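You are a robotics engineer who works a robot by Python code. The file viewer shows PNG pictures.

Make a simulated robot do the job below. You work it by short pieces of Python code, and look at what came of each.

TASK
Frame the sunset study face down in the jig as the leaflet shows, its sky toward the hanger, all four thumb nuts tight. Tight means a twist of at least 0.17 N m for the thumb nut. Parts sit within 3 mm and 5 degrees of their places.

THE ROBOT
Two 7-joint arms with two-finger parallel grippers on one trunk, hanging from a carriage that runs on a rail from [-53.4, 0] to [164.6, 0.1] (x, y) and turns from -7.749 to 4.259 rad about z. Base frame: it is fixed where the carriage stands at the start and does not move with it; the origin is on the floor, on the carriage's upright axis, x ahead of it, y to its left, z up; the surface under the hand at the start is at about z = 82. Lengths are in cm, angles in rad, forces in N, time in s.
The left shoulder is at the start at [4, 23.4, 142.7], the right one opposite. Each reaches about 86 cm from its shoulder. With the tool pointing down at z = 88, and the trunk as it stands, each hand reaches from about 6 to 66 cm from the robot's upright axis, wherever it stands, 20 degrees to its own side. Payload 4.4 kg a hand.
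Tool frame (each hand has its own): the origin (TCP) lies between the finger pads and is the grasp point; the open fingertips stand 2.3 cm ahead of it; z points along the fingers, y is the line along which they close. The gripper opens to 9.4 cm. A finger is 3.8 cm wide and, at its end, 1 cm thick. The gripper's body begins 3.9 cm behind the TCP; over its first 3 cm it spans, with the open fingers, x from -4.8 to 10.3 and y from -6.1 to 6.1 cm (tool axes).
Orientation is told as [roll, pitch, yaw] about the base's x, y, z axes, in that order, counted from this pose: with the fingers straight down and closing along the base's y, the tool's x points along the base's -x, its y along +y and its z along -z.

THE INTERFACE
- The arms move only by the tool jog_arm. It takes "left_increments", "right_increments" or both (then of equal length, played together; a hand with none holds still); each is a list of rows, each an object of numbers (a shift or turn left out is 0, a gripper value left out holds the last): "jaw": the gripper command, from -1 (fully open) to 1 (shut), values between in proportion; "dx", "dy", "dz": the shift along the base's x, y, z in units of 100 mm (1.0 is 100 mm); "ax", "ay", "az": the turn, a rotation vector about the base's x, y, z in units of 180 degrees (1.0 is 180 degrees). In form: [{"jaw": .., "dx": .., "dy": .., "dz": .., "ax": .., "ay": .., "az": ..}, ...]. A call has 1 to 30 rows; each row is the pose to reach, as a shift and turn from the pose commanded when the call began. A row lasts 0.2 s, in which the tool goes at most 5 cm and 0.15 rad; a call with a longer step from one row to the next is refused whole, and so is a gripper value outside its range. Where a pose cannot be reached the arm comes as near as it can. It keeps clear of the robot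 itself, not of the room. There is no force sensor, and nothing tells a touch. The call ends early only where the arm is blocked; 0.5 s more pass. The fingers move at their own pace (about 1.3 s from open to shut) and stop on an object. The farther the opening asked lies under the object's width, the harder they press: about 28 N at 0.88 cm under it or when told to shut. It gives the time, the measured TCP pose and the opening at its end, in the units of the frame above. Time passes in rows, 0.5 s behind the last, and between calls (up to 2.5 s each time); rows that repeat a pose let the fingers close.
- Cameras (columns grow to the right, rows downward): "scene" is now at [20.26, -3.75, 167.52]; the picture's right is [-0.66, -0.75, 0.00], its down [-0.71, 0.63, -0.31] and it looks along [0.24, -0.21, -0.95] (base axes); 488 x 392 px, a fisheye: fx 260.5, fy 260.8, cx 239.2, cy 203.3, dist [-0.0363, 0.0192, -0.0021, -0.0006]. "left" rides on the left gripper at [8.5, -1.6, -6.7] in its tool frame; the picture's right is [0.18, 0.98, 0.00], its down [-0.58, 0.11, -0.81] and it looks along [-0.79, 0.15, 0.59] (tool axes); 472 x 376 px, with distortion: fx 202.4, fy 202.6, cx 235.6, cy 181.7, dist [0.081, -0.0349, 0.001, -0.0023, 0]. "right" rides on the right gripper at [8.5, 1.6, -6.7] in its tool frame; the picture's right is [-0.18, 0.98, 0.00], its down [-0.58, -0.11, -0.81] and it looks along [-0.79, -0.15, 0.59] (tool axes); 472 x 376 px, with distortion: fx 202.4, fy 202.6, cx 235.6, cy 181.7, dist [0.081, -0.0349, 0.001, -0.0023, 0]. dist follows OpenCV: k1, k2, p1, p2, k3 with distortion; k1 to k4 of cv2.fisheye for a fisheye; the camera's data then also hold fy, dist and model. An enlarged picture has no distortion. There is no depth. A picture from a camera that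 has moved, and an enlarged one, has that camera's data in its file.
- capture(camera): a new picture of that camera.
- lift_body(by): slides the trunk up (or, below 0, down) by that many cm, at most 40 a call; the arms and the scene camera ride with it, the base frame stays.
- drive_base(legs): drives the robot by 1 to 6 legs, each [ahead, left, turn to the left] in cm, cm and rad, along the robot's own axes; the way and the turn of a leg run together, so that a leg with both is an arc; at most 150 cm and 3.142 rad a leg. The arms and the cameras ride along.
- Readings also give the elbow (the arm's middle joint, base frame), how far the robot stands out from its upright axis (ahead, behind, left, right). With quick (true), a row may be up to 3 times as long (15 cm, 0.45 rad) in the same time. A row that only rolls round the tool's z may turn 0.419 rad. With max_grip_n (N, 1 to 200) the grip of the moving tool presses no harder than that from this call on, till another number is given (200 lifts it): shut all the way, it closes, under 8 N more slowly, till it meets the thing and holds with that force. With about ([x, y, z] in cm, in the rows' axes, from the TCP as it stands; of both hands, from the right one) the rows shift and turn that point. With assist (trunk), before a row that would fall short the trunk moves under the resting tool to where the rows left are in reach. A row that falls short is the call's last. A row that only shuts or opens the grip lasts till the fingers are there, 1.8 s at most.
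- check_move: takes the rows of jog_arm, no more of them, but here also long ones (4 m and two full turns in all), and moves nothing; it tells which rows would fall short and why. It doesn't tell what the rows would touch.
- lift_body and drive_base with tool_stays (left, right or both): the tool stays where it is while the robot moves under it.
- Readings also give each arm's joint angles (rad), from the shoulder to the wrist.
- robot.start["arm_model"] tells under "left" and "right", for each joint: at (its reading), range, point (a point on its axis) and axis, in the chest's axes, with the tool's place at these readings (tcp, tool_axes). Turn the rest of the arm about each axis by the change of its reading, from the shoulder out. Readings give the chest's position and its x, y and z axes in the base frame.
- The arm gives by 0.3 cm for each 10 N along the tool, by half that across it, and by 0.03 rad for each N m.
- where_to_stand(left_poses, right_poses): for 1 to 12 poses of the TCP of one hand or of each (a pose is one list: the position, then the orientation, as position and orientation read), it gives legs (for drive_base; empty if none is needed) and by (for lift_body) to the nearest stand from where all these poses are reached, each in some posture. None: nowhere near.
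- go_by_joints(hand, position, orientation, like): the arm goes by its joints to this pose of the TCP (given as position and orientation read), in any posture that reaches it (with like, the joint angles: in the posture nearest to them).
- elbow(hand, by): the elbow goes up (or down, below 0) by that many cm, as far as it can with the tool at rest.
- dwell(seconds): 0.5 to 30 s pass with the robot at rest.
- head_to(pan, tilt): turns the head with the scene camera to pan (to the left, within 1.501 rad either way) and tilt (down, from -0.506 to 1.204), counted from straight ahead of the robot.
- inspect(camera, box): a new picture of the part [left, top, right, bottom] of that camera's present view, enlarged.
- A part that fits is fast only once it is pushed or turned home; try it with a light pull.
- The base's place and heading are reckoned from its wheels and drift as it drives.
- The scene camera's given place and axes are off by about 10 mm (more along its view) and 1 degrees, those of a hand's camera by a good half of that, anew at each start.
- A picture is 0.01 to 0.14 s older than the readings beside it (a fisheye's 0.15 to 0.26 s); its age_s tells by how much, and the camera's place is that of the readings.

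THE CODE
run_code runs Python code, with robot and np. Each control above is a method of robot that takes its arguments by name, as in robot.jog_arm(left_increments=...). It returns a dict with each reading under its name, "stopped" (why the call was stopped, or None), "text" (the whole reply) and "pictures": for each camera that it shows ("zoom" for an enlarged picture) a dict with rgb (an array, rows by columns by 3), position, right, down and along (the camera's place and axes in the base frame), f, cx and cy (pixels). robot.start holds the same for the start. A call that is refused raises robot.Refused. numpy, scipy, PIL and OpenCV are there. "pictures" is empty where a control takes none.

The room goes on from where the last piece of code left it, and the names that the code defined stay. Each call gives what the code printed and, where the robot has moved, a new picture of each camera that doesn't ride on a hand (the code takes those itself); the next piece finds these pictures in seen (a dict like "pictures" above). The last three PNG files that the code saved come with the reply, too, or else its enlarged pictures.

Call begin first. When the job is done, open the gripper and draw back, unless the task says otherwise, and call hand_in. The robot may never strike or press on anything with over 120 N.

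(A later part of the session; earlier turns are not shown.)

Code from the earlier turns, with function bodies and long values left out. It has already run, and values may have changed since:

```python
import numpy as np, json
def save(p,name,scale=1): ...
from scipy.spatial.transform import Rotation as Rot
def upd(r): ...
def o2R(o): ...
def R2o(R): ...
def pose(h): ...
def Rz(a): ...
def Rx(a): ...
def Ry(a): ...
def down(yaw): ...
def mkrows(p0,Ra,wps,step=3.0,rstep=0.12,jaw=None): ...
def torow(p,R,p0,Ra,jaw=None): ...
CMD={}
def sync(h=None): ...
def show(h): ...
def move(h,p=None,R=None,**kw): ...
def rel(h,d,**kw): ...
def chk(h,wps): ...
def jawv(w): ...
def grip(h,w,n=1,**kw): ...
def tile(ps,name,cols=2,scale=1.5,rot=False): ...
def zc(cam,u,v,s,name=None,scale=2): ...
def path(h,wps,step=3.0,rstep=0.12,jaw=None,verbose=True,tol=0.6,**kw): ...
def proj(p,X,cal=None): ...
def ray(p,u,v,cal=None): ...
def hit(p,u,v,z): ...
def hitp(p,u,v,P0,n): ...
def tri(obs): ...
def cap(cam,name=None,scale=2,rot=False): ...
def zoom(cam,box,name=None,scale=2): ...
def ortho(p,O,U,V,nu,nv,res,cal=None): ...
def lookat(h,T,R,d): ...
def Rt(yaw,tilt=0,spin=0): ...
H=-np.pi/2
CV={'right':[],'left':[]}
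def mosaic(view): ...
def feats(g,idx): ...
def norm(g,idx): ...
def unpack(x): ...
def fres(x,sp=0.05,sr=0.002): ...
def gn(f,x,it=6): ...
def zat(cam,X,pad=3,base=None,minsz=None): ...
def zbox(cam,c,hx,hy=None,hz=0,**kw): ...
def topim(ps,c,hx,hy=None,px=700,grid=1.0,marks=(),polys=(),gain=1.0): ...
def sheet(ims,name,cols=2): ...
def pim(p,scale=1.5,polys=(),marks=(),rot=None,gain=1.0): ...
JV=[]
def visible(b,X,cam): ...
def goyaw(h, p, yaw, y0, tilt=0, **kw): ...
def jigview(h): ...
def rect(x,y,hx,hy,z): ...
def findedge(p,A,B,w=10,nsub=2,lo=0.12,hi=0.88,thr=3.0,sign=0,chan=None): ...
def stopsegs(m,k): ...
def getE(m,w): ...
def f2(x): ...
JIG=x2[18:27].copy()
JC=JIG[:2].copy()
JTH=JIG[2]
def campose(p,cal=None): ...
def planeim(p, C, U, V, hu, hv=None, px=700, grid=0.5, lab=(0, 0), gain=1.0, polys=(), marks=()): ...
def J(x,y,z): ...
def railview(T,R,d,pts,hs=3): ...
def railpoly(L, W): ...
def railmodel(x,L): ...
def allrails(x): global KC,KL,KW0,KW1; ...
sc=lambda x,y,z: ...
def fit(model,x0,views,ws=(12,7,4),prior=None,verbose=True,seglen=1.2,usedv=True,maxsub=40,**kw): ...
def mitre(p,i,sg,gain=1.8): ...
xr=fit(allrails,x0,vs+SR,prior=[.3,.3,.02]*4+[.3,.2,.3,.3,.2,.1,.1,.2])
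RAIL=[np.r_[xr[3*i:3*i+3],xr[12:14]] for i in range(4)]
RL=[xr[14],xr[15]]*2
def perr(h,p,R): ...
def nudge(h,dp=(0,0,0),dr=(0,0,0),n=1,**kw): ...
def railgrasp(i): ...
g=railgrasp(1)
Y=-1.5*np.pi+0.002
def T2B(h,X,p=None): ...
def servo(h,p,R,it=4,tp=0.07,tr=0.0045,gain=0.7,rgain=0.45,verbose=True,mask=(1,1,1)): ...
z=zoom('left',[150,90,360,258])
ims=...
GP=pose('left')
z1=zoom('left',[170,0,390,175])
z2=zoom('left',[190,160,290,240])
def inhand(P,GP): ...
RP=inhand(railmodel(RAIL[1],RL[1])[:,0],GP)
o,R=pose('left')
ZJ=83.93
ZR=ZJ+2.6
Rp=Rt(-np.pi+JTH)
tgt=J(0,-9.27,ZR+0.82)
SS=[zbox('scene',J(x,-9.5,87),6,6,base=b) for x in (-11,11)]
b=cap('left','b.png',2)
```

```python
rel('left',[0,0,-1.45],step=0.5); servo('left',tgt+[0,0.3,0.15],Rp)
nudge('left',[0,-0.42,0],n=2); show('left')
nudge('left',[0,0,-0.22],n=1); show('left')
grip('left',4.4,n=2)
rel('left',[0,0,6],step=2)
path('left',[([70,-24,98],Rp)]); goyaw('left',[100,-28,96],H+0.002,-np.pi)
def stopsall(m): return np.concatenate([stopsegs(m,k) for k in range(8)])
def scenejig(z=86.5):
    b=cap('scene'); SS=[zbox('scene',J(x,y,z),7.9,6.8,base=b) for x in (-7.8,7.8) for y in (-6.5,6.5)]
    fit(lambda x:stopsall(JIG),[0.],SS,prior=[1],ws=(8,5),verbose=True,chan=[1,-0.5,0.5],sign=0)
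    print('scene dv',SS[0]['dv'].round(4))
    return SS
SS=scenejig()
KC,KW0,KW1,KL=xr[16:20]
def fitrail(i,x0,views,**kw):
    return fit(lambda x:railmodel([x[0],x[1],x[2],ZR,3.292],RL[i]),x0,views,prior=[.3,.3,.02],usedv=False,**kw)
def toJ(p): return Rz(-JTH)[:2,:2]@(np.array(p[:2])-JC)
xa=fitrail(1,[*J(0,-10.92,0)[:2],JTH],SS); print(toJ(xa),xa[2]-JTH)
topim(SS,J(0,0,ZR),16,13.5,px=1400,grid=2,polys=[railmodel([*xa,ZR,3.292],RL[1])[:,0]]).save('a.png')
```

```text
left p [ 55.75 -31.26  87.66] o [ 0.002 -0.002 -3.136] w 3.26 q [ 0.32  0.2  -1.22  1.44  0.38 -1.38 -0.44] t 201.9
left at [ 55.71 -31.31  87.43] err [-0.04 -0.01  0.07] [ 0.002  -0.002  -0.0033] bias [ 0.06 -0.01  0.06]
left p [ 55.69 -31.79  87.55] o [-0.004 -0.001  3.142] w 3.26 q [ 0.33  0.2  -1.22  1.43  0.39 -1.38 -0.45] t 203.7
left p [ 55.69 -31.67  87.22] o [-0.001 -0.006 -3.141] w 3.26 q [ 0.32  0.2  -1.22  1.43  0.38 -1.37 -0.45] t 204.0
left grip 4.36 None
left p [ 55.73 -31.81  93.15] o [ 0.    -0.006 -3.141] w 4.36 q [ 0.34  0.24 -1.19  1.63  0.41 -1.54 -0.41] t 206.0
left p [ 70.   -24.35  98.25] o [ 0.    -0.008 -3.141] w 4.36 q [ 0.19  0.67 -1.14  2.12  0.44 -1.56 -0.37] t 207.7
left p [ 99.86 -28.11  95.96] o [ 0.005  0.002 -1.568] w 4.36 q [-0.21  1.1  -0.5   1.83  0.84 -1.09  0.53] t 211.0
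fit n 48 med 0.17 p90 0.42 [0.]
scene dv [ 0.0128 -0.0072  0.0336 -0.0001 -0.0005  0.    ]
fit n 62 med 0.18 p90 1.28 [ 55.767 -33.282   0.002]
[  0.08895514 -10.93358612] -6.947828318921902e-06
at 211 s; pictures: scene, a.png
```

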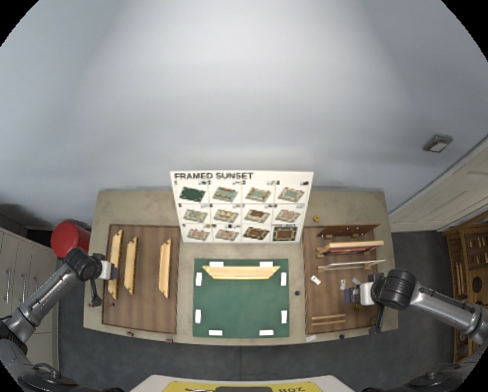

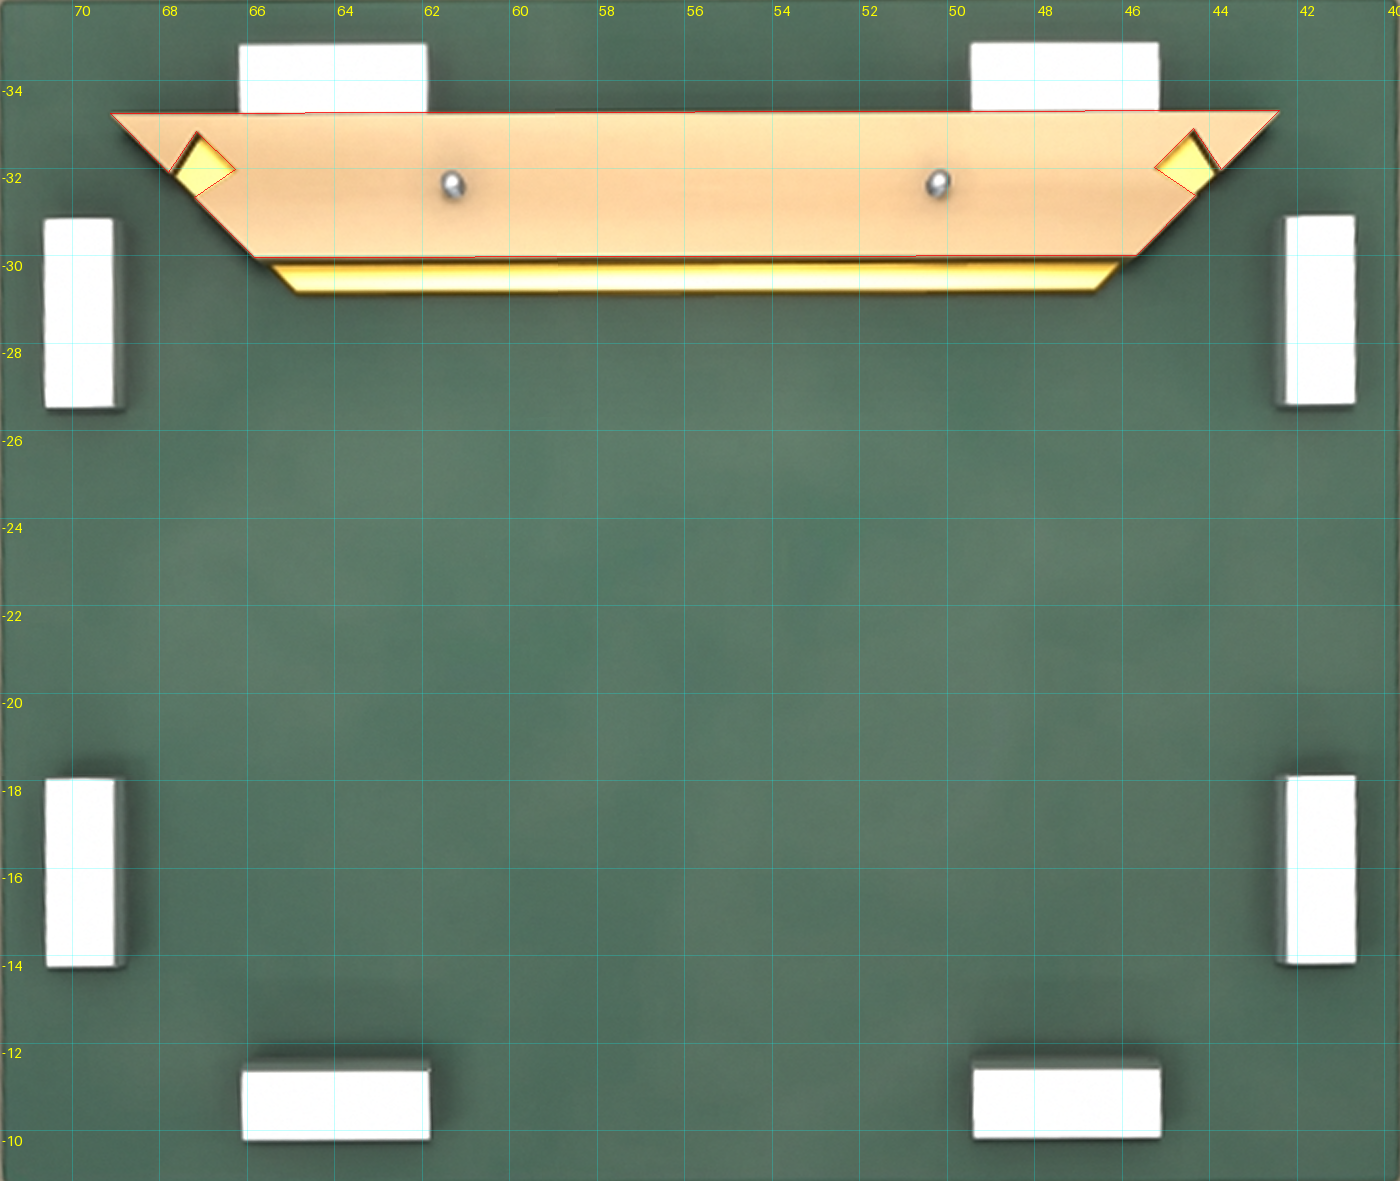

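```python
def pickrail(i,Y):
    g=railgrasp(i); R=Rt(Y)
    move('left',g+[0,0,6],R,verbose=False); grip('left',4.6)
    move('left',g+[0,0,2.6],R,step=2,verbose=False); servo('left',g+[0,0,2.6],R)
    rel('left',[0,0,-2.6],step=1,verbose=False); servo('left',g,R)
    grip('left',3.5); grip('left',2.2,n=2); GP=pose('left')
    rel('left',[0,0,1.0],step=0.5,verbose=False); rel('left',[0,0,6],step=2)
    z1=zoom('left',[170,0,390,175]); o,R=pose('left')
    RP=inhand(railmodel(RAIL[i],RL[i])[:,0],GP); print(RP[[0,5,6,11]].round(2))
    return planeim(z1,T2B('left',[3,0,0.85]),R[:,0],-R[:,1],5,3,px=1000,lab=(3,0)),RP
im,RP=pickrail(3,H+0.002); im.save('a.png')
path('left',[([95,-24,95],Rt(H))]); goyaw('left',[72,-18,95],-np.pi+JTH,H)
tgt=J(0.03,9.27,ZR+0.82)
path('left',[(tgt+[0,-0.3,5],Rp),(tgt+[0,-0.3,1.6],Rp)],step=2.5); servo('left',tgt+[0,-0.3,1.6],Rp)
b=cap('scene'); SS=[zbox('scene',J(x,9.5,87),6,6,base=b) for x in (-11,11)]
sheet([topim(SS[1],J(11,9.5,ZR+1.6),5),topim(SS[0],J(-11,9.5,ZR+1.6),5)],'b.png')
```

```text
left grip 4.83 None
left at [102.92 -32.37  88.66] err [ 0.08  0.08 -0.  ] [ 0.     -0.003   0.0002] bias [ 0.15 -0.01 -0.05]
left at [103.08 -32.24  85.96] err [-0.08 -0.05  0.1 ] [0.004  0.002  0.0022] bias [-0.16 -0.03  0.02]
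left grip 3.47 None
left grip 3.29 None
left p [102.97 -32.18  93.04] o [ 0.002 -0.004 -1.571] w 3.29 q [-0.08  1.01 -0.52  1.6   0.9  -1.08  0.34] t 222.2
[[-13.33  -1.42   0.75]
 [-10.03   1.86   0.74]
 [ 10.13   1.81   0.66]
 [ 13.41  -1.49   0.64]]
left p [ 94.93 -23.83  94.86] o [ 0.002 -0.004 -1.571] w 3.29 q [-0.31  1.05 -0.52  1.96  0.68 -1.11  0.68] t 223.4
left p [ 72.02 -17.84  95.08] o [ 0.004 -0.001 -3.141] w 3.29 q [ 0.04  0.73 -1.17  2.13  0.29 -1.45 -0.34] t 226.7
left p [ 55.76 -13.15  88.87] o [ 0.005 -0.002 -3.139] w 3.29 q [ 0.    0.29 -1.31  1.77  0.07 -1.48 -0.25] t 228.9
left at [ 55.55 -13.4   89.02] err [ 0.11  0.02 -0.07] [-0.002  -0.001  -0.0013] bias [ 0.03 -0.03 -0.14]
at 231 s; pictures: scene, a.png, b.png
```

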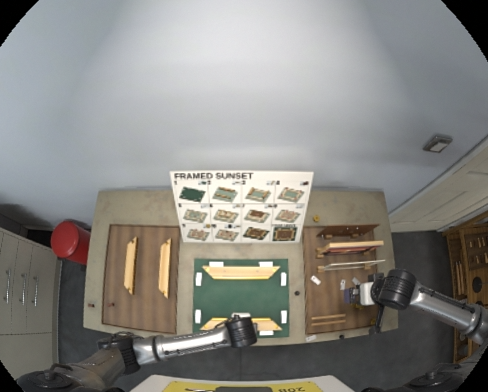

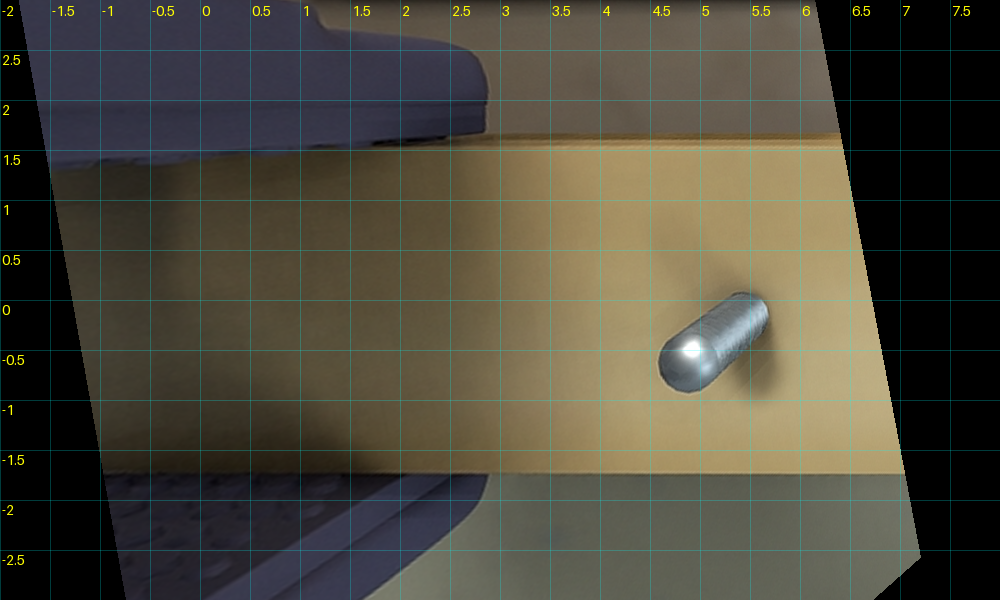

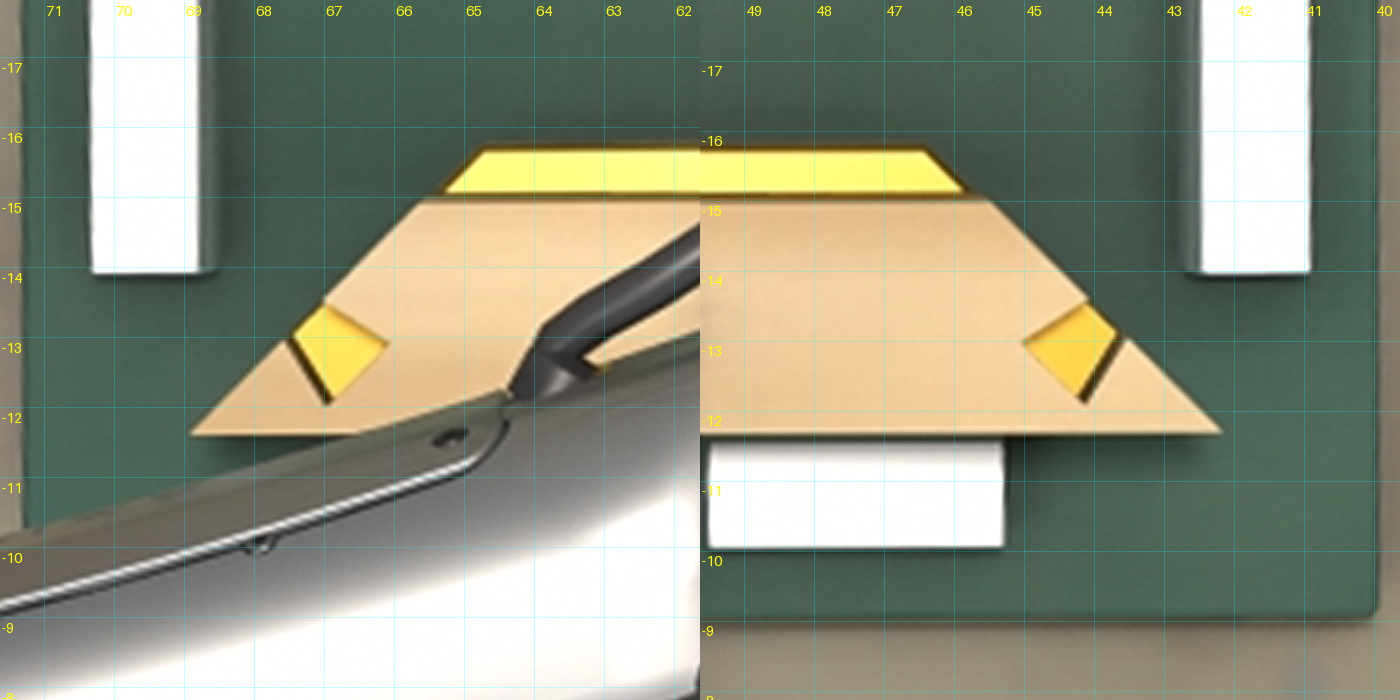

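```python
ms=[]
for h in ('left','right'):
    L=[v[0] for v in CV[h]]+[list(o.values())[0] for hh,o in JV if hh==h]
    ts=[];Rs=[]
    for p in L:
        o,R=campose(p,np.zeros(6)); t,Rt_=p['tcp']; ts.append(Rt_.T@(o-t)); Rs.append(Rt_.T@R)
    print(h,np.median(ts,0).round(3),np.std(ts,0).round(3)); ms.append((np.median(ts,0),Rot.from_matrix(Rs).mean().as_matrix()))
MOUNT=dict(zip(('left','right'),ms))
def tcpof(p):
    o,R=campose(p,np.zeros(6)); t,Rm=MOUNT[p['cam']]; Rt_=R@Rm.T; return o-Rt_@t,Rt_
_cap,_zoom=cap,zoom
def cap(cam,*a,**k):
    p=_cap(cam,*a,**k)
    if cam!='scene': p['tcp']=tcpof(p)
    return p
def zoom(cam,*a,**k):
    p=_zoom(cam,*a,**k)
    if cam!='scene': p['tcp']=tcpof(p)
    return p
def toolim(p,zt,c=(0,0),hx=4,hy=3,px=900,grid=0.5,**kw):
    # plane z_tool=zt ; image right = +x tool, image up = +y tool is mirrored, so show -y up and label it as y*-1
    o,R=p['tcp']; return planeim(p,o+R@[c[0],c[1],zt],R[:,0],-R[:,1],hx,hy,px=px,lab=(c[0],-c[1]),grid=grid,**kw)
rel('left',[0.08,0,-1.45],step=0.5); servo('left',tgt+[0,-0.3,0.15],Rp)
nudge('left',[0,0.42,0],n=2); show('left')
nudge('left',[0,0,-0.25],n=1); show('left')
grip('left',4.4,n=2)
rel('left',[0,0,6],step=2)
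path('left',[([70,-20,96],Rp)]); goyaw('left',[94,-30,95],H+0.002,-np.pi)
SS=scenejig()
xa=fitrail(1,xa,SS); print(toJ(xa),xa[2]-JTH)
xb=fitrail(3,[*J(0,10.92,0)[:2],JTH+np.pi],SS); print(toJ(xb),xb[2]-JTH-np.pi)
topim(SS,J(0,0,ZR),16,13.5,px=1200,grid=2,polys=[railmodel([*x,ZR,3.292],RL[1])[:,0] for x in (xa,xb)]).save('a.png')
```

```text
left [ 8.505 -1.59  -6.692] [0.081 0.09  0.089]
right [ 8.456  1.617 -6.704] [0.097 0.096 0.059]
left p [ 55.73 -13.43  87.5 ] o [-0.002 -0.001 -3.138] w 3.29 q [ 0.01  0.28 -1.31  1.72  0.08 -1.44 -0.26] t 231.7
left at [ 55.73 -13.43  87.5 ] err [-0.07  0.05  0.  ] [-0.002  -0.001  -0.0013] bias [-0.07 -0.   -0.07]
left p [ 55.68 -13.05  87.6 ] o [-0.002 -0.001 -3.139] w 3.29 q [ 0.    0.28 -1.31  1.72  0.08 -1.44 -0.25] t 232.4
left p [ 55.58 -13.1   87.3 ] o [-0.002 -0.003 -3.139] w 3.29 q [ 0.    0.28 -1.31  1.71  0.08 -1.44 -0.25] t 232.9
left grip 4.35 None
left p [ 55.74 -13.29  93.15] o [-0.002 -0.003 -3.139] w 4.35 q [ 0.01  0.31 -1.31  1.91  0.09 -1.61 -0.24] t 235.0
left p [ 69.97 -20.02  96.06] o [ 0.004 -0.005 -3.14 ] w 4.35 q [ 0.08  0.67 -1.15  2.12  0.33 -1.52 -0.36] t 236.6
left p [ 93.99 -30.02  94.92] o [ 0.003 -0.002 -1.567] w 4.35 q [-0.17  0.9  -0.46  1.85  0.71 -1.26  0.53] t 239.9
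fit n 48 med 0.23 p90 0.5 [0.]
scene dv [ 0.0028  0.0031 -0.0015 -0.0001 -0.0004  0.0001]
fit n 61 med 0.21 p90 1.48 [ 55.776 -33.284   0.003]
[  0.09714304 -10.93536505] 0.0002634847854505822
fit n 58 med 0.24 p90 0.69 [ 55.494 -11.432   3.143]
[-0.13389596 10.91756281] -0.0004751764486274901
at 240 s; pictures: scene, a.png
```

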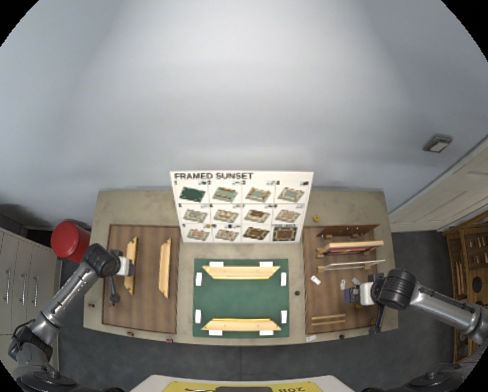

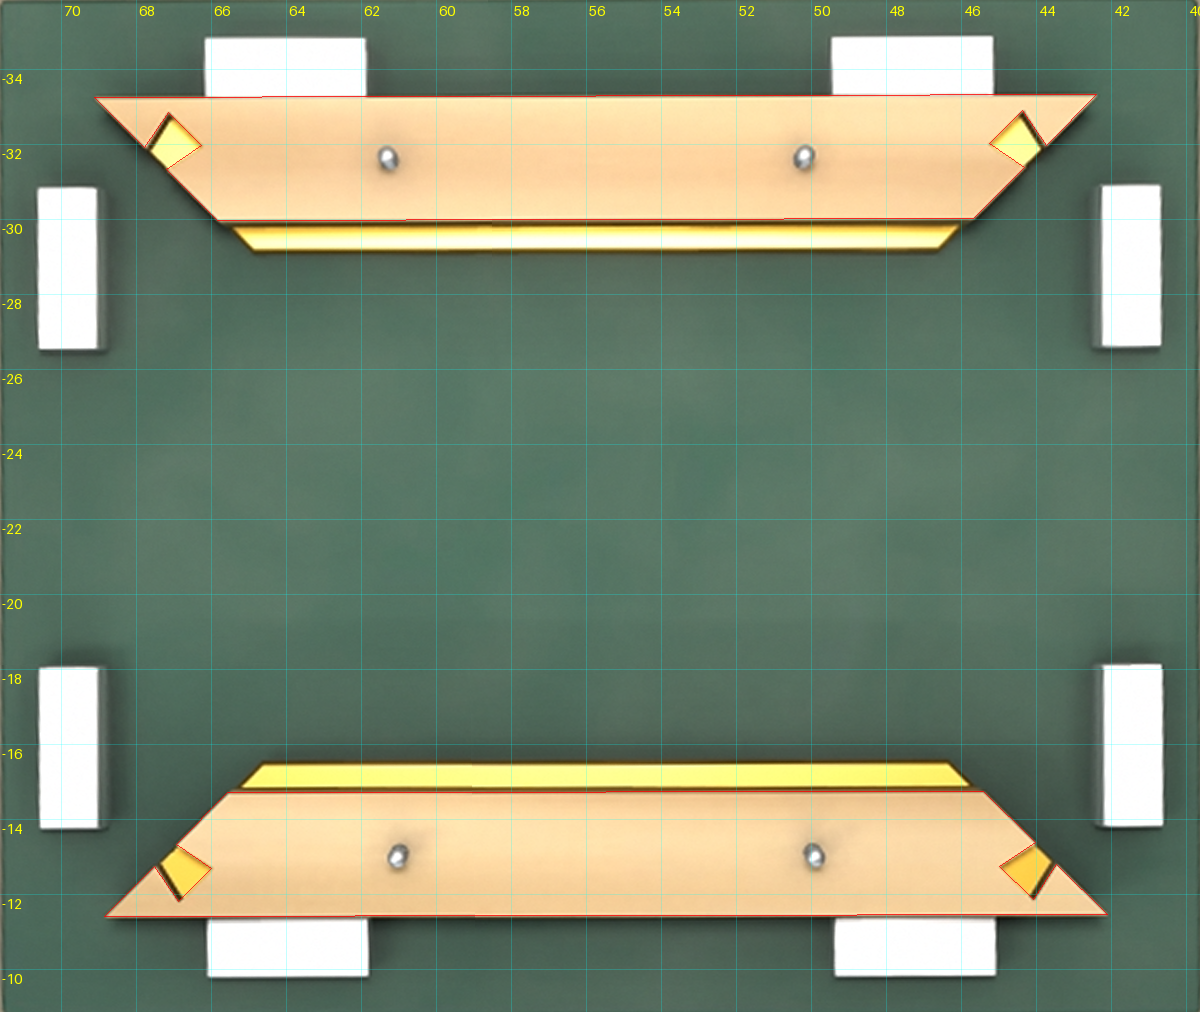

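```python
MOUNT['left']=(np.array([8.48,-1.605,-6.70]),MOUNT['left'][1]); MOUNT['right']=(np.array([8.48,1.605,-6.70]),MOUNT['right'][1])
im,RP=pickrail(2,H+0.002)
z1=zoom('left',[170,0,390,175]); toolim(z1,0.82,(3,0),5,3).save('a.png')
Rs=Rt(H+JTH); tgt=J(-11.77,0,ZR+0.82)
path('left',[([90,-22.5,95],Rs),(tgt+[-0.4,0,7.5],Rs),(tgt+[-0.4,0,3.2],Rs)]); servo('left',tgt+[-0.4,0,3.2],Rs)
b=cap('scene'); SS=[zbox('scene',J(-11.5,y,88),6,6,base=b) for y in (-8.5,8.5)]
sheet([topim(SS[0],J(-11.5,-8.5,ZR+3.2),5),topim(SS[1],J(-11.5,8.5,ZR+3.2),5)],'b.png')
```

```text
left grip 4.56 None
left at [ 96.26 -32.3   88.64] err [-0.06 -0.    0.02] [0.001  0.001  0.0012] bias [-0.    0.08 -0.06]
left at [ 96.24 -32.27  86.05] err [-0.04 -0.03  0.01] [0.001  0.001  0.0012] bias [ 0.16 -0.12 -0.08]
left grip 3.45 None
left grip 3.26 None
left p [ 96.46 -32.5   92.93] o [ 0.001 -0.001 -1.561] w 3.26 q [-0.1   0.87 -0.46  1.7   0.74 -1.22  0.44] t 250.0
[[-10.88  -1.78   0.85]
 [ -7.62   1.54   0.85]
 [  7.53   1.66   0.84]
 [ 10.85  -1.6    0.83]]
left p [ 43.57 -22.23  90.76] o [ 0.003 -0.006 -1.57 ] w 3.26 q [ 0.   -0.13 -1.02  1.43 -0.08 -1.54  1.03] t 254.9
left at [ 43.46 -22.38  90.59] err [ 0.02  0.   -0.04] [ 0.003   0.003  -0.0005] bias [ 0.02  0.01 -0.11]
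at 257 s; pictures: scene, a.png, b.png
```

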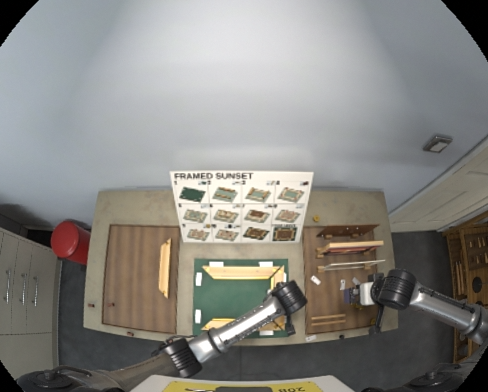

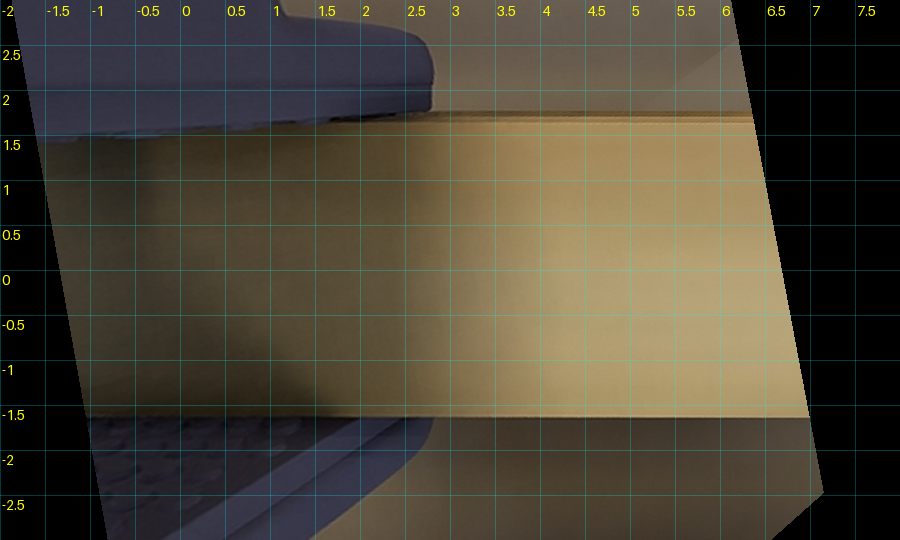

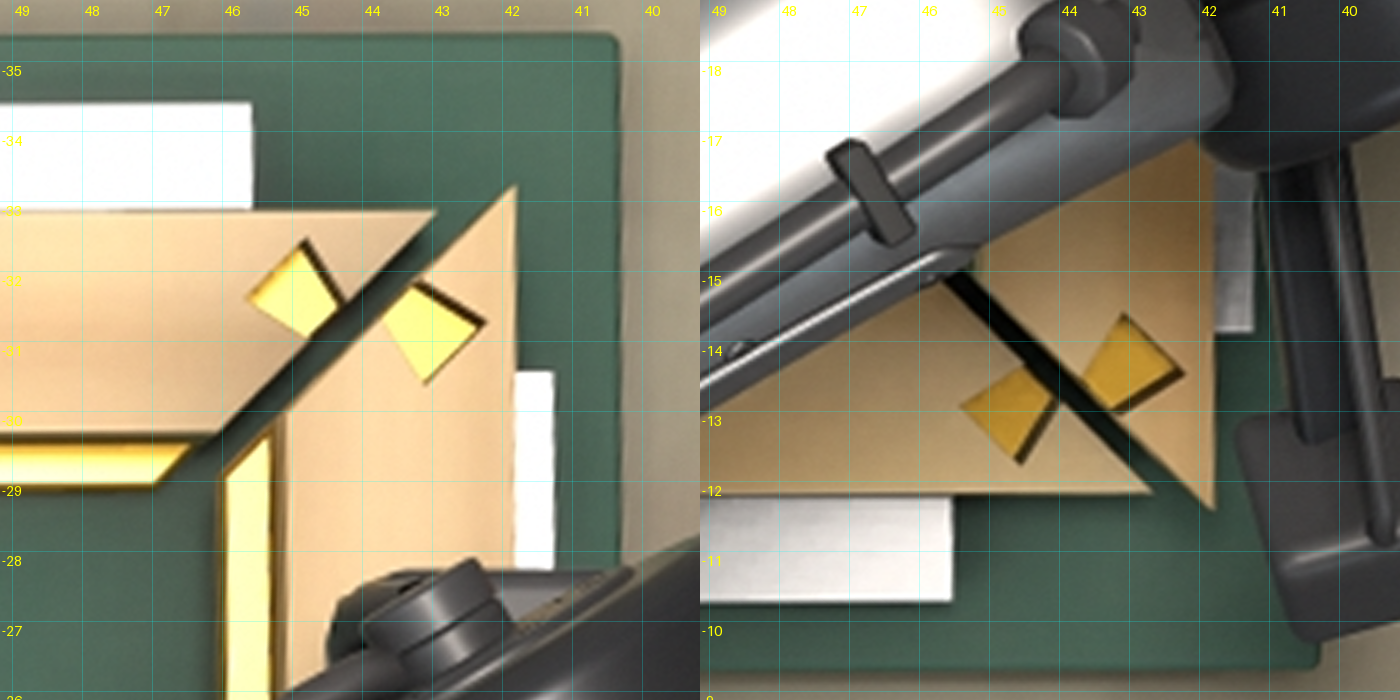

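```python
rel('left',[0,0.03,-1.7],step=0.5); servo('left',tgt+[-0.4,0.02,1.5],Rs)
nudge('left',[0.45,0,0],n=3); servo('left',tgt+[0.05,0.02,1.5],Rs,it=2)
nudge('left',[0,0,-0.8],n=3); show('left')
nudge('left',[-0.05,0,-0.78],n=3); show('left'); print(perr('left',tgt,Rs))
b=cap('scene'); SS=[zbox('scene',J(-11.5,y,86.5),6,6,base=b) for y in (-8.5,8.5)]
sheet([topim(SS[0],J(-11.5,-8.5,ZR),5),topim(SS[1],J(-11.5,8.5,ZR),5)],'b.png')
```

```text
left p [ 43.54 -22.47  88.83] o [-0.003 -0.002 -1.569] w 3.26 q [ 0.01 -0.14 -1.01  1.35 -0.07 -1.47  1.03] t 258.4
left at [ 43.5  -22.45  88.89] err [-0.02  0.09 -0.04] [ 0.003  -0.005   0.0005] bias [-0.02  0.15 -0.11]
left at [ 44.02 -22.36  88.77] err [-0.09  0.    0.08] [-0.004   0.002  -0.0005] bias [-0.01  0.09  0.02]
left p [ 43.92 -22.27  88.05] o [ 0.002 -0.002 -1.567] w 3.26 q [ 0.   -0.14 -1.01  1.34 -0.08 -1.46  1.03] t 263.2
left p [ 43.91 -22.35  87.3 ] o [ 0.002 -0.001 -1.567] w 3.26 q [ 0.   -0.14 -1.01  1.31 -0.08 -1.43  1.03] t 264.2
(array([-0.02694904, -0.02627563,  0.05      ]), array([ 0.00099387,  0.00200305, -0.00147265]))
at 264 s; pictures: scene, b.png
```

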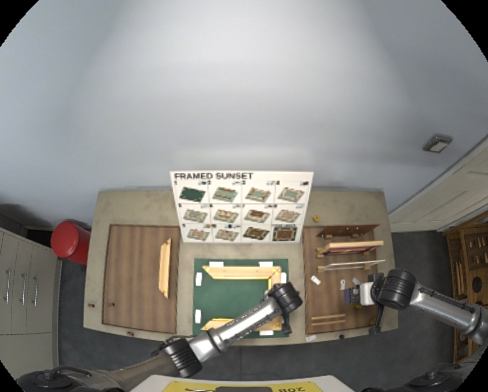

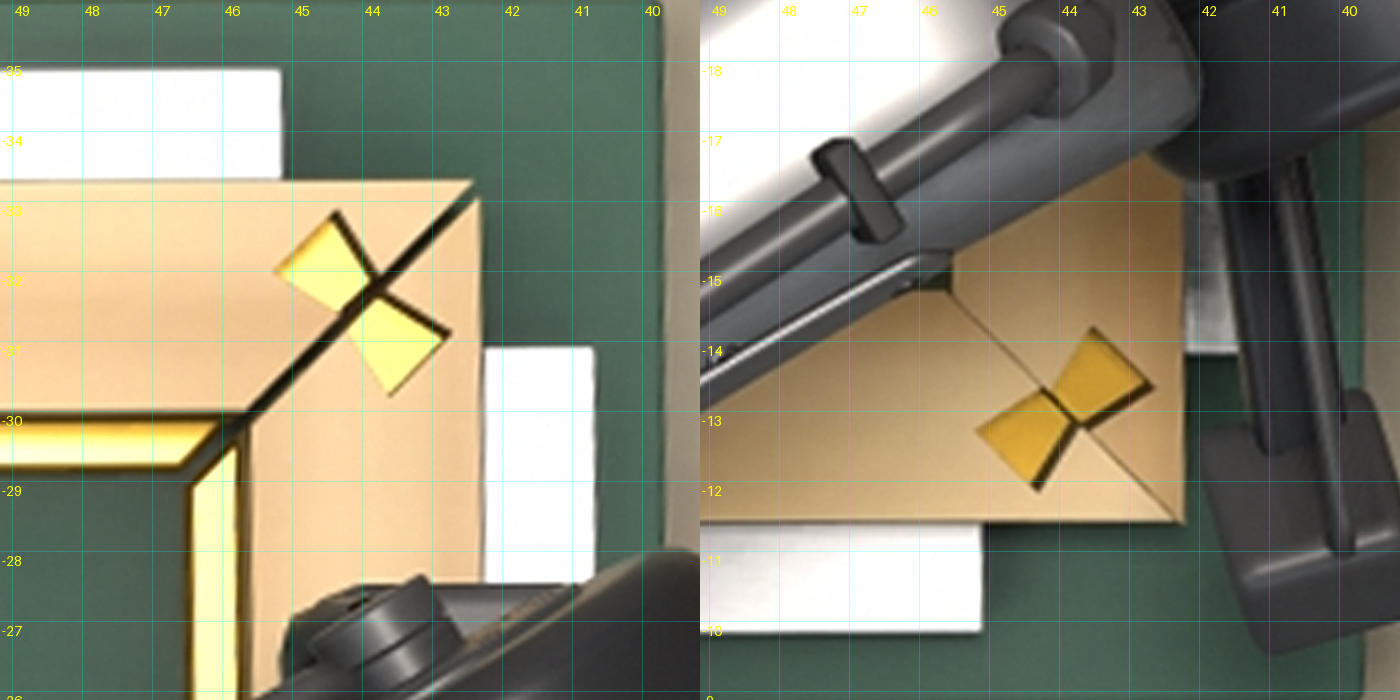

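```python
nudge('left',[0,-0.15,0],n=2); show('left')
grip('left',4.4,n=2); rel('left',[0,0,7],step=2)
path('left',[([70,-22,96],Rs),([84,-30,95],Rs)])
SS=scenejig()
def fitall(SS,X):
    out=[]
    for i,x in zip((1,3,2,0),X):
        x=fitrail(i,x,SS,ws=(6,3),verbose=False); out.append(x); print(i,toJ(x).round(3),round((x[2]-JTH+np.pi/4)%(np.pi/2)-np.pi/4,4))
    return out
XR=fitall(SS,[xa,xb,[*J(-13.42,0,0)[:2],JTH-np.pi/2]])
topim(SS,J(0,0,ZR),16,13.5,px=1200,grid=2).save('a.png')
```

```text
left p [ 43.88 -22.44  87.36] o [ 0.002 -0.001 -1.567] w 3.26 q [ 0.02 -0.14 -1.02  1.31 -0.06 -1.44  1.04] t 264.9
left grip 4.34 None
left p [ 43.95 -22.61  94.3 ] o [ 0.002 -0.001 -1.567] w 4.34 q [-0.   -0.13 -1.02  1.55 -0.07 -1.66  1.02] t 267.6
left p [ 83.85 -30.14  95.02] o [ 0.002 -0.001 -1.567] w 4.34 q [-0.1   0.69 -0.54  1.93  0.52 -1.45  0.65] t 271.2
fit n 48 med 0.21 p90 0.51 [0.]
scene dv [ 0.0066 -0.0083  0.0024 -0.0005 -0.0006  0.0001]
1 [  0.097 -10.935] 0.0002
3 [-0.174 10.935] -0.0006
2 [-13.389  -0.073] 0.0029
at 271 s; pictures: scene, a.png
```

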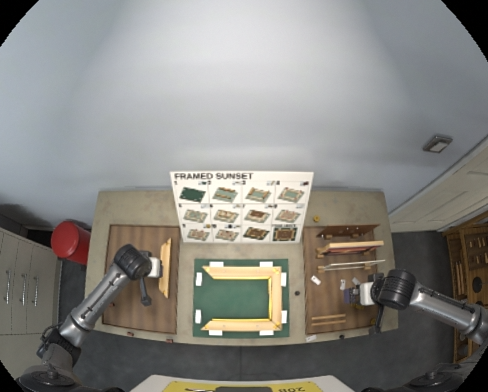

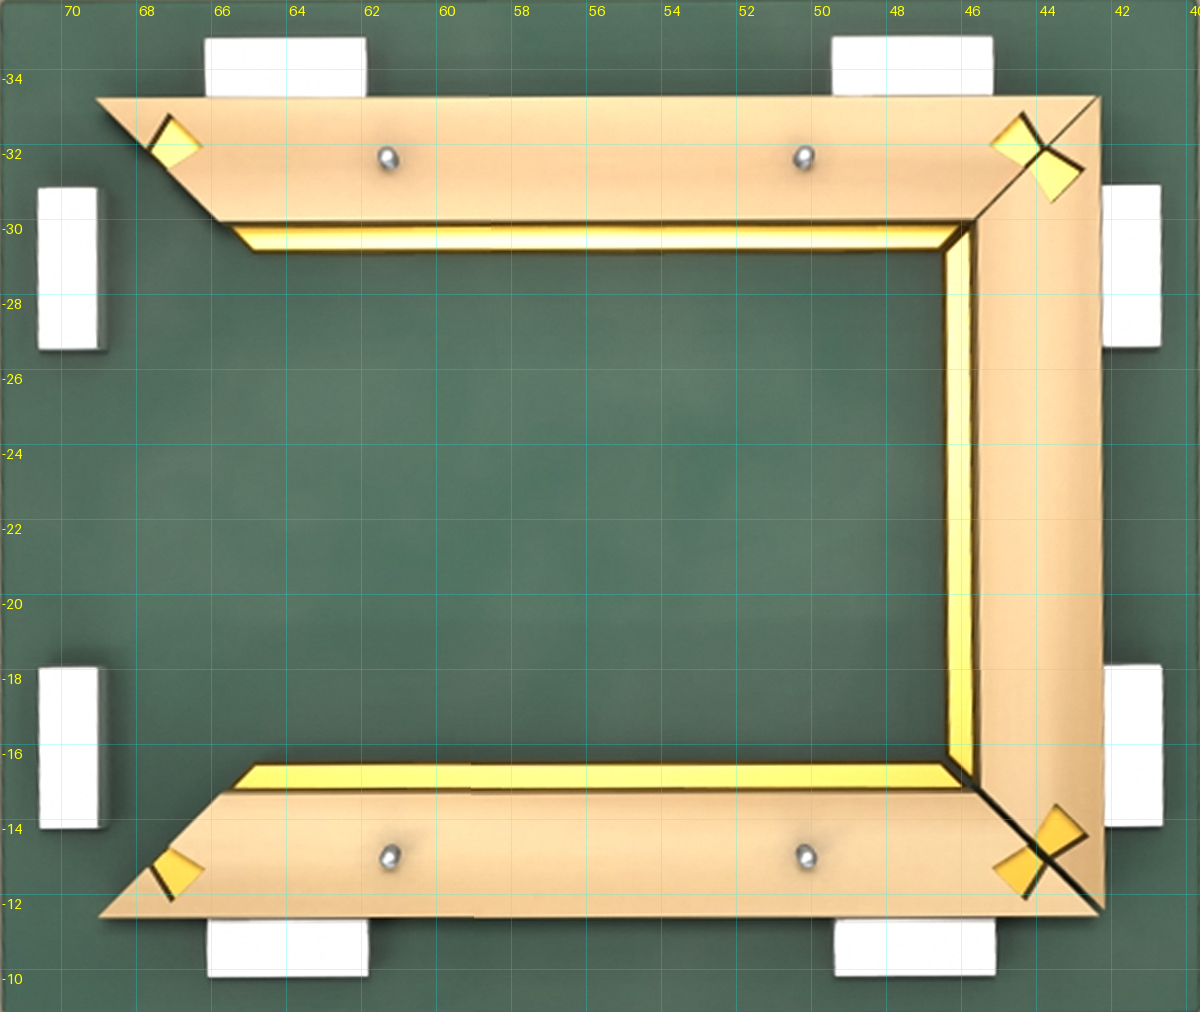

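```python
im,RP=pickrail(0,H+0.002)
Rl=Rt(-1.5*np.pi+JTH); tgt=J(11.77,0,ZR+0.82)
path('left',[([84,-22.5,95],Rs)]); goyaw('left',[76,-22.3,95],-1.5*np.pi+JTH,H)
path('left',[(tgt+[0.4,0,7.5],Rl),(tgt+[0.4,0,3.2],Rl)]); servo('left',tgt+[0.4,0,3.2],Rl)
b=cap('scene'); SS=[zbox('scene',J(11.5,y,88),6,6,base=b) for y in (-8.5,8.5)]
sheet([topim(SS[0],J(11.5,-8.5,ZR+3.2),5),topim(SS[1],J(11.5,8.5,ZR+3.2),5)],'b.png')
```

```text
left grip 4.55 None
left at [ 82.62 -32.35  88.6 ] err [-0.03  0.02  0.06] [ 0.001   0.002  -0.0018] bias [ 0.02 -0.05 -0.15]
left at [ 82.65 -32.38  86.11] err [-0.06  0.05 -0.05] [ 0.001   0.002  -0.0018] bias [-0.08  0.17 -0.26]
left grip 3.43 None
left grip 3.26 None
left p [ 82.63 -32.28  92.98] o [ 0.002  0.    -1.577] w 3.26 q [-0.04  0.64 -0.58  1.82  0.5  -1.43  0.62] t 280.5
[[-10.82  -1.62   0.9 ]
 [ -7.5    1.65   0.9 ]
 [  7.65   1.53   0.9 ]
 [ 10.91  -1.79   0.9 ]]
left p [ 83.77 -22.6   95.25] o [ 0.005 -0.006 -1.567] w 3.26 q [-0.3   0.77 -0.54  2.08  0.44 -1.38  0.74] t 281.8
left p [ 76.09 -22.43  95.25] o [ 0.004 -0.002  1.57 ] w 3.26 q [ 0.4   0.86 -1.48  2.08  0.49 -1.28 -1.78] t 288.0
left p [ 67.55 -22.51  90.74] o [ 0.004 -0.002  1.57 ] w 3.26 q [ 0.38  0.61 -1.52  1.89  0.43 -1.32 -1.73] t 289.5
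left at [ 67.86 -22.36  90.55] err [-0.04  0.04  0.  ] [-0.002  -0.004   0.0021] bias [ 0.15  0.17 -0.13]
at 290 s; pictures: scene, b.png
```

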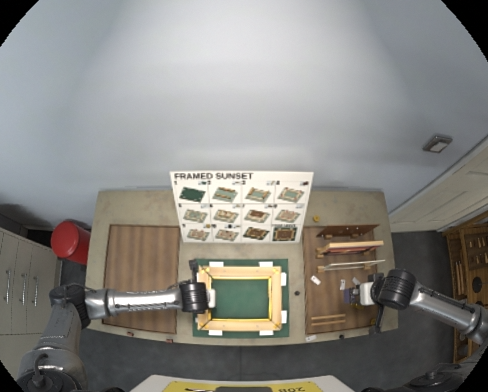

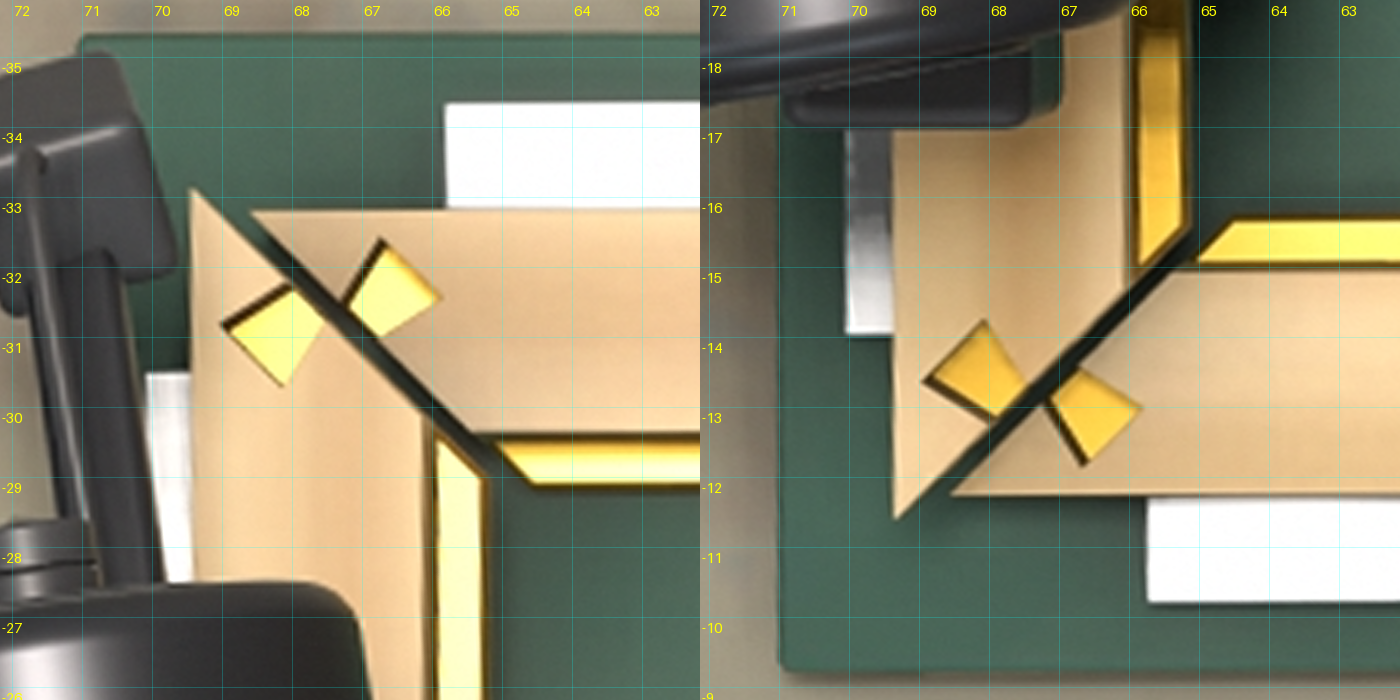

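```python
rel('left',[0,-0.04,-1.7],step=0.5); servo('left',tgt+[0.4,-0.04,1.5],Rl)
nudge('left',[-0.46,0,0],n=3); servo('left',tgt+[-0.05,-0.04,1.5],Rl,it=1)
nudge('left',[0,0,-0.8],n=3); show('left')
nudge('left',[0.04,0,-0.72],n=3); show('left'); e=perr('left',tgt+[0,0,0.06],Rl); print(e)
assert abs(e[0][2])<0.3
grip('left',4.4,n=2); rel('left',[0,0,7],step=2)
goyaw('left',[92,-20,97],H,-1.5*np.pi)
SS=scenejig()
def fitall(SS):
    out=[]
    for i,x in zip((1,3,2,0),[[*J(0,-10.92,0)[:2],JTH],[*J(0,10.92,0)[:2],JTH+np.pi],[*J(-13.42,0,0)[:2],JTH-np.pi/2],[*J(13.42,0,0)[:2],JTH+np.pi/2]]):
        x=fit(lambda x:railmodel([x[0],x[1],x[2],ZR,3.292],RL[i]),x,[(p,[1,2,3,5,7,8,9,11]) for p in SS],prior=[.3,.3,.02],usedv=False,ws=(10,6,3),verbose=False); out.append(x); print(i,toJ(x).round(3),round((x[2]-JTH+np.pi/4)%(np.pi/2)-np.pi/4,4))
    return out
XR=fitall(SS)
topim(SS,J(0,0,ZR),16,13.5,px=1400,grid=2).save('a.png')
```

```text
left p [ 67.86 -22.39  88.92] o [ 0.002 -0.002  1.571] w 3.26 q [ 0.37  0.6  -1.52  1.83  0.42 -1.27 -1.74] t 291.2
left at [ 68.04 -22.26  88.69] err [-0.22 -0.1   0.16] [ 0.002  -0.001  -0.0019] bias [-0.02 -0.01 -0.05]
left at [ 67.46 -22.37  88.79] err [-0.09  0.01  0.06] [ 0.002   0.     -0.0019] bias [ 0.01  0.07 -0.05]
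left p [ 67.3  -22.39  88.07] o [0.001 0.002 1.575] w 3.26 q [ 0.36  0.58 -1.52  1.8   0.41 -1.26 -1.74] t 296.0
left p [ 67.38 -22.36  87.49] o [0.001 0.001 1.575] w 3.26 q [ 0.36  0.57 -1.53  1.77  0.41 -1.24 -1.74] t 296.8
(array([ 0.04298735,  0.03844714, -0.08      ]), array([ 0.00100326, -0.00099673, -0.0018785 ]))
left grip 4.35 None
left p [ 67.46 -22.4   94.34] o [0.001 0.001 1.575] w 4.35 q [ 0.41  0.64 -1.51  2.    0.45 -1.41 -1.7 ] t 298.8
left p [ 91.89 -20.25  97.05] o [ 0.    -0.004 -1.569] w 4.35 q [-0.46  1.02 -0.42  2.1   0.58 -1.18  0.74] t 305.2
fit n 48 med 0.24 p90 0.51 [0.]
scene dv [-0.0014  0.0023 -0.0057 -0.0001 -0.0003  0.0001]
1 [  0.08  -10.935] 0.0006
3 [-0.026 10.917] 0.0004
2 [-13.389  -0.099] 0.0037
0 [13.376  0.024] 0.0062
at 305 s; pictures: scene, a.png
```

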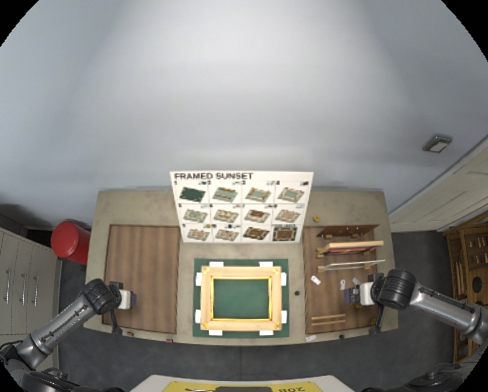

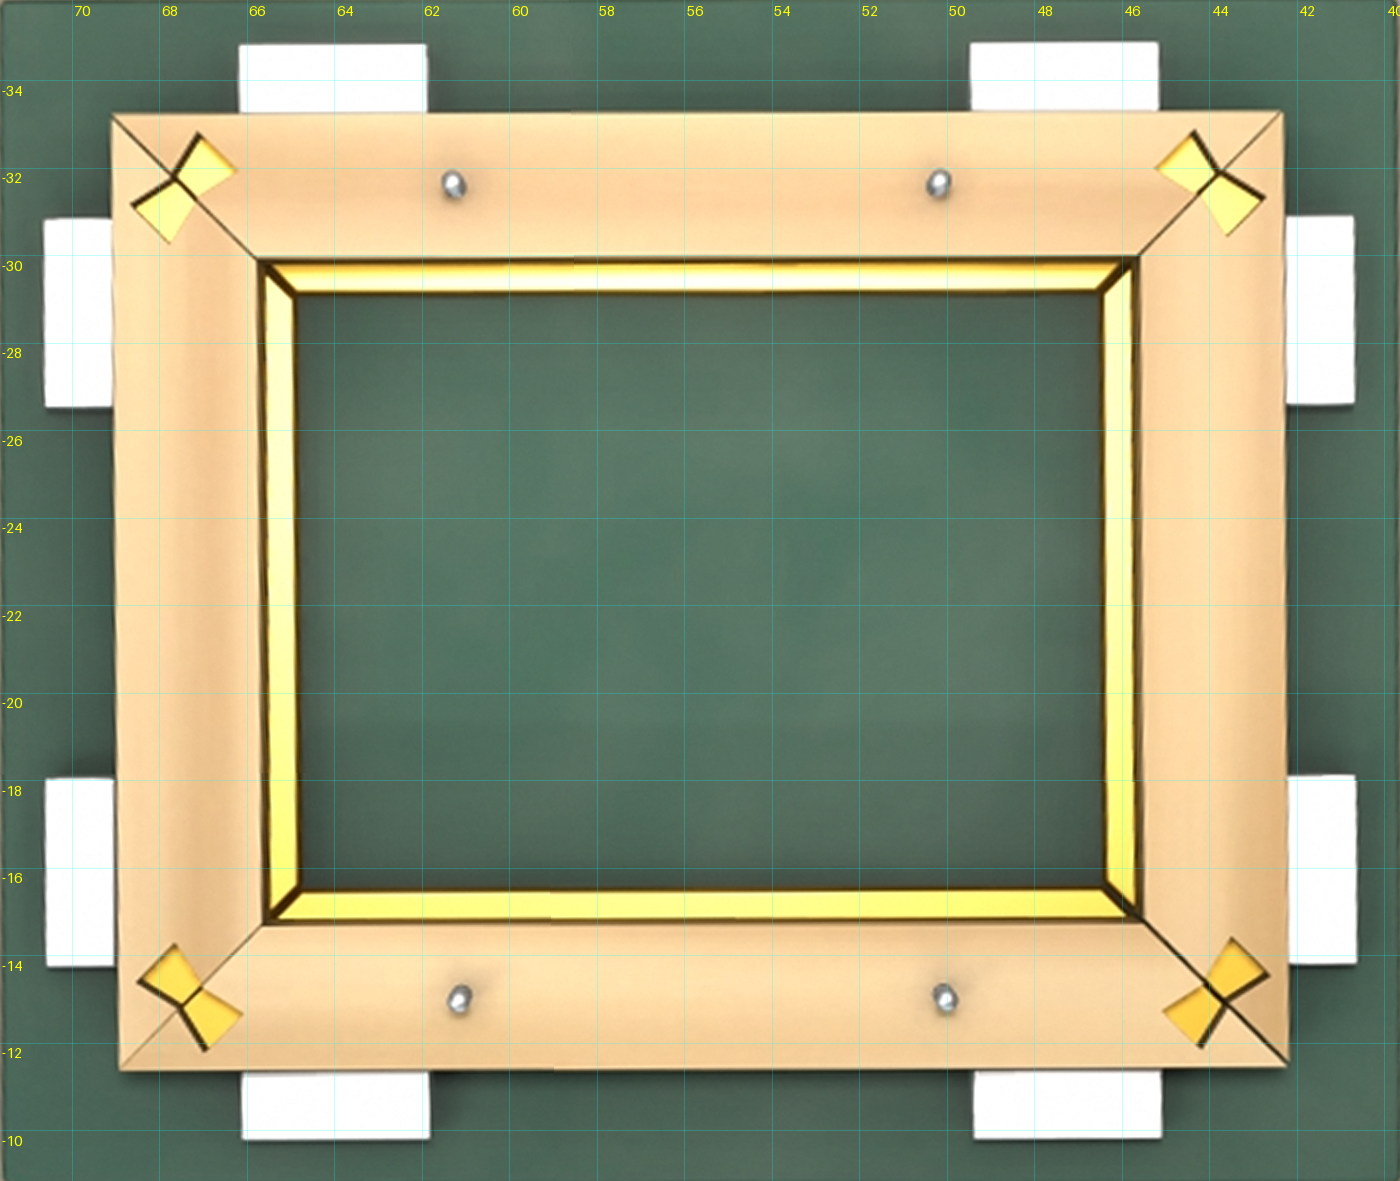

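```python
KEY0=[[80.3,-6.2],[95.5,-6.9],[104,-16.6],[113,-15.1]]
KV={i:[] for i in range(4)}
def look(h,T,R,d,hs=2,hz=1,step=3):
    move(h,lookat(h,T,R,d),R,verbose=False,step=step); upd(robot.dwell(seconds=0.5)); return zbox(h,T,hs,hs,hz)
for i in (2,3):
    T=[*KEY0[i],83.3]
    KV[i].append(look('left',T,Rt(H,0.3),17,1.6)); KV[i].append(look('left',T,Rt(H-1.2,0.1),18,1.6))
sheet([pim(p,1.5,gain=1.6,rot=True) for i in (2,3) for p in KV[i]],'a.png')
for i in (0,1):
    for yaw in (H,-np.pi,-1.5*np.pi,-0.3):
        r=robot.check_move(left_increments=[torow(np.array([90,-20,92.]),Rt(H+(yaw-H)/2),*CMD['left']),torow(np.array([*KEY0[i],92.]),Rt(yaw),*CMD['left']),torow(np.array([*KEY0[i],85.]),Rt(yaw),*CMD['left'])]); print(i,round(yaw,2),r['text'])
```

```text
0 -1.57 every row is in reach
0 -3.14 every row is in reach
0 -4.71 every row is in reach
0 -0.3 every row is in reach
1 -1.57 every row is in reach
1 -3.14 every row is in reach
1 -4.71 every row is in reach
1 -0.3 every row is in reach
at 316 s; pictures: scene, a.png
```

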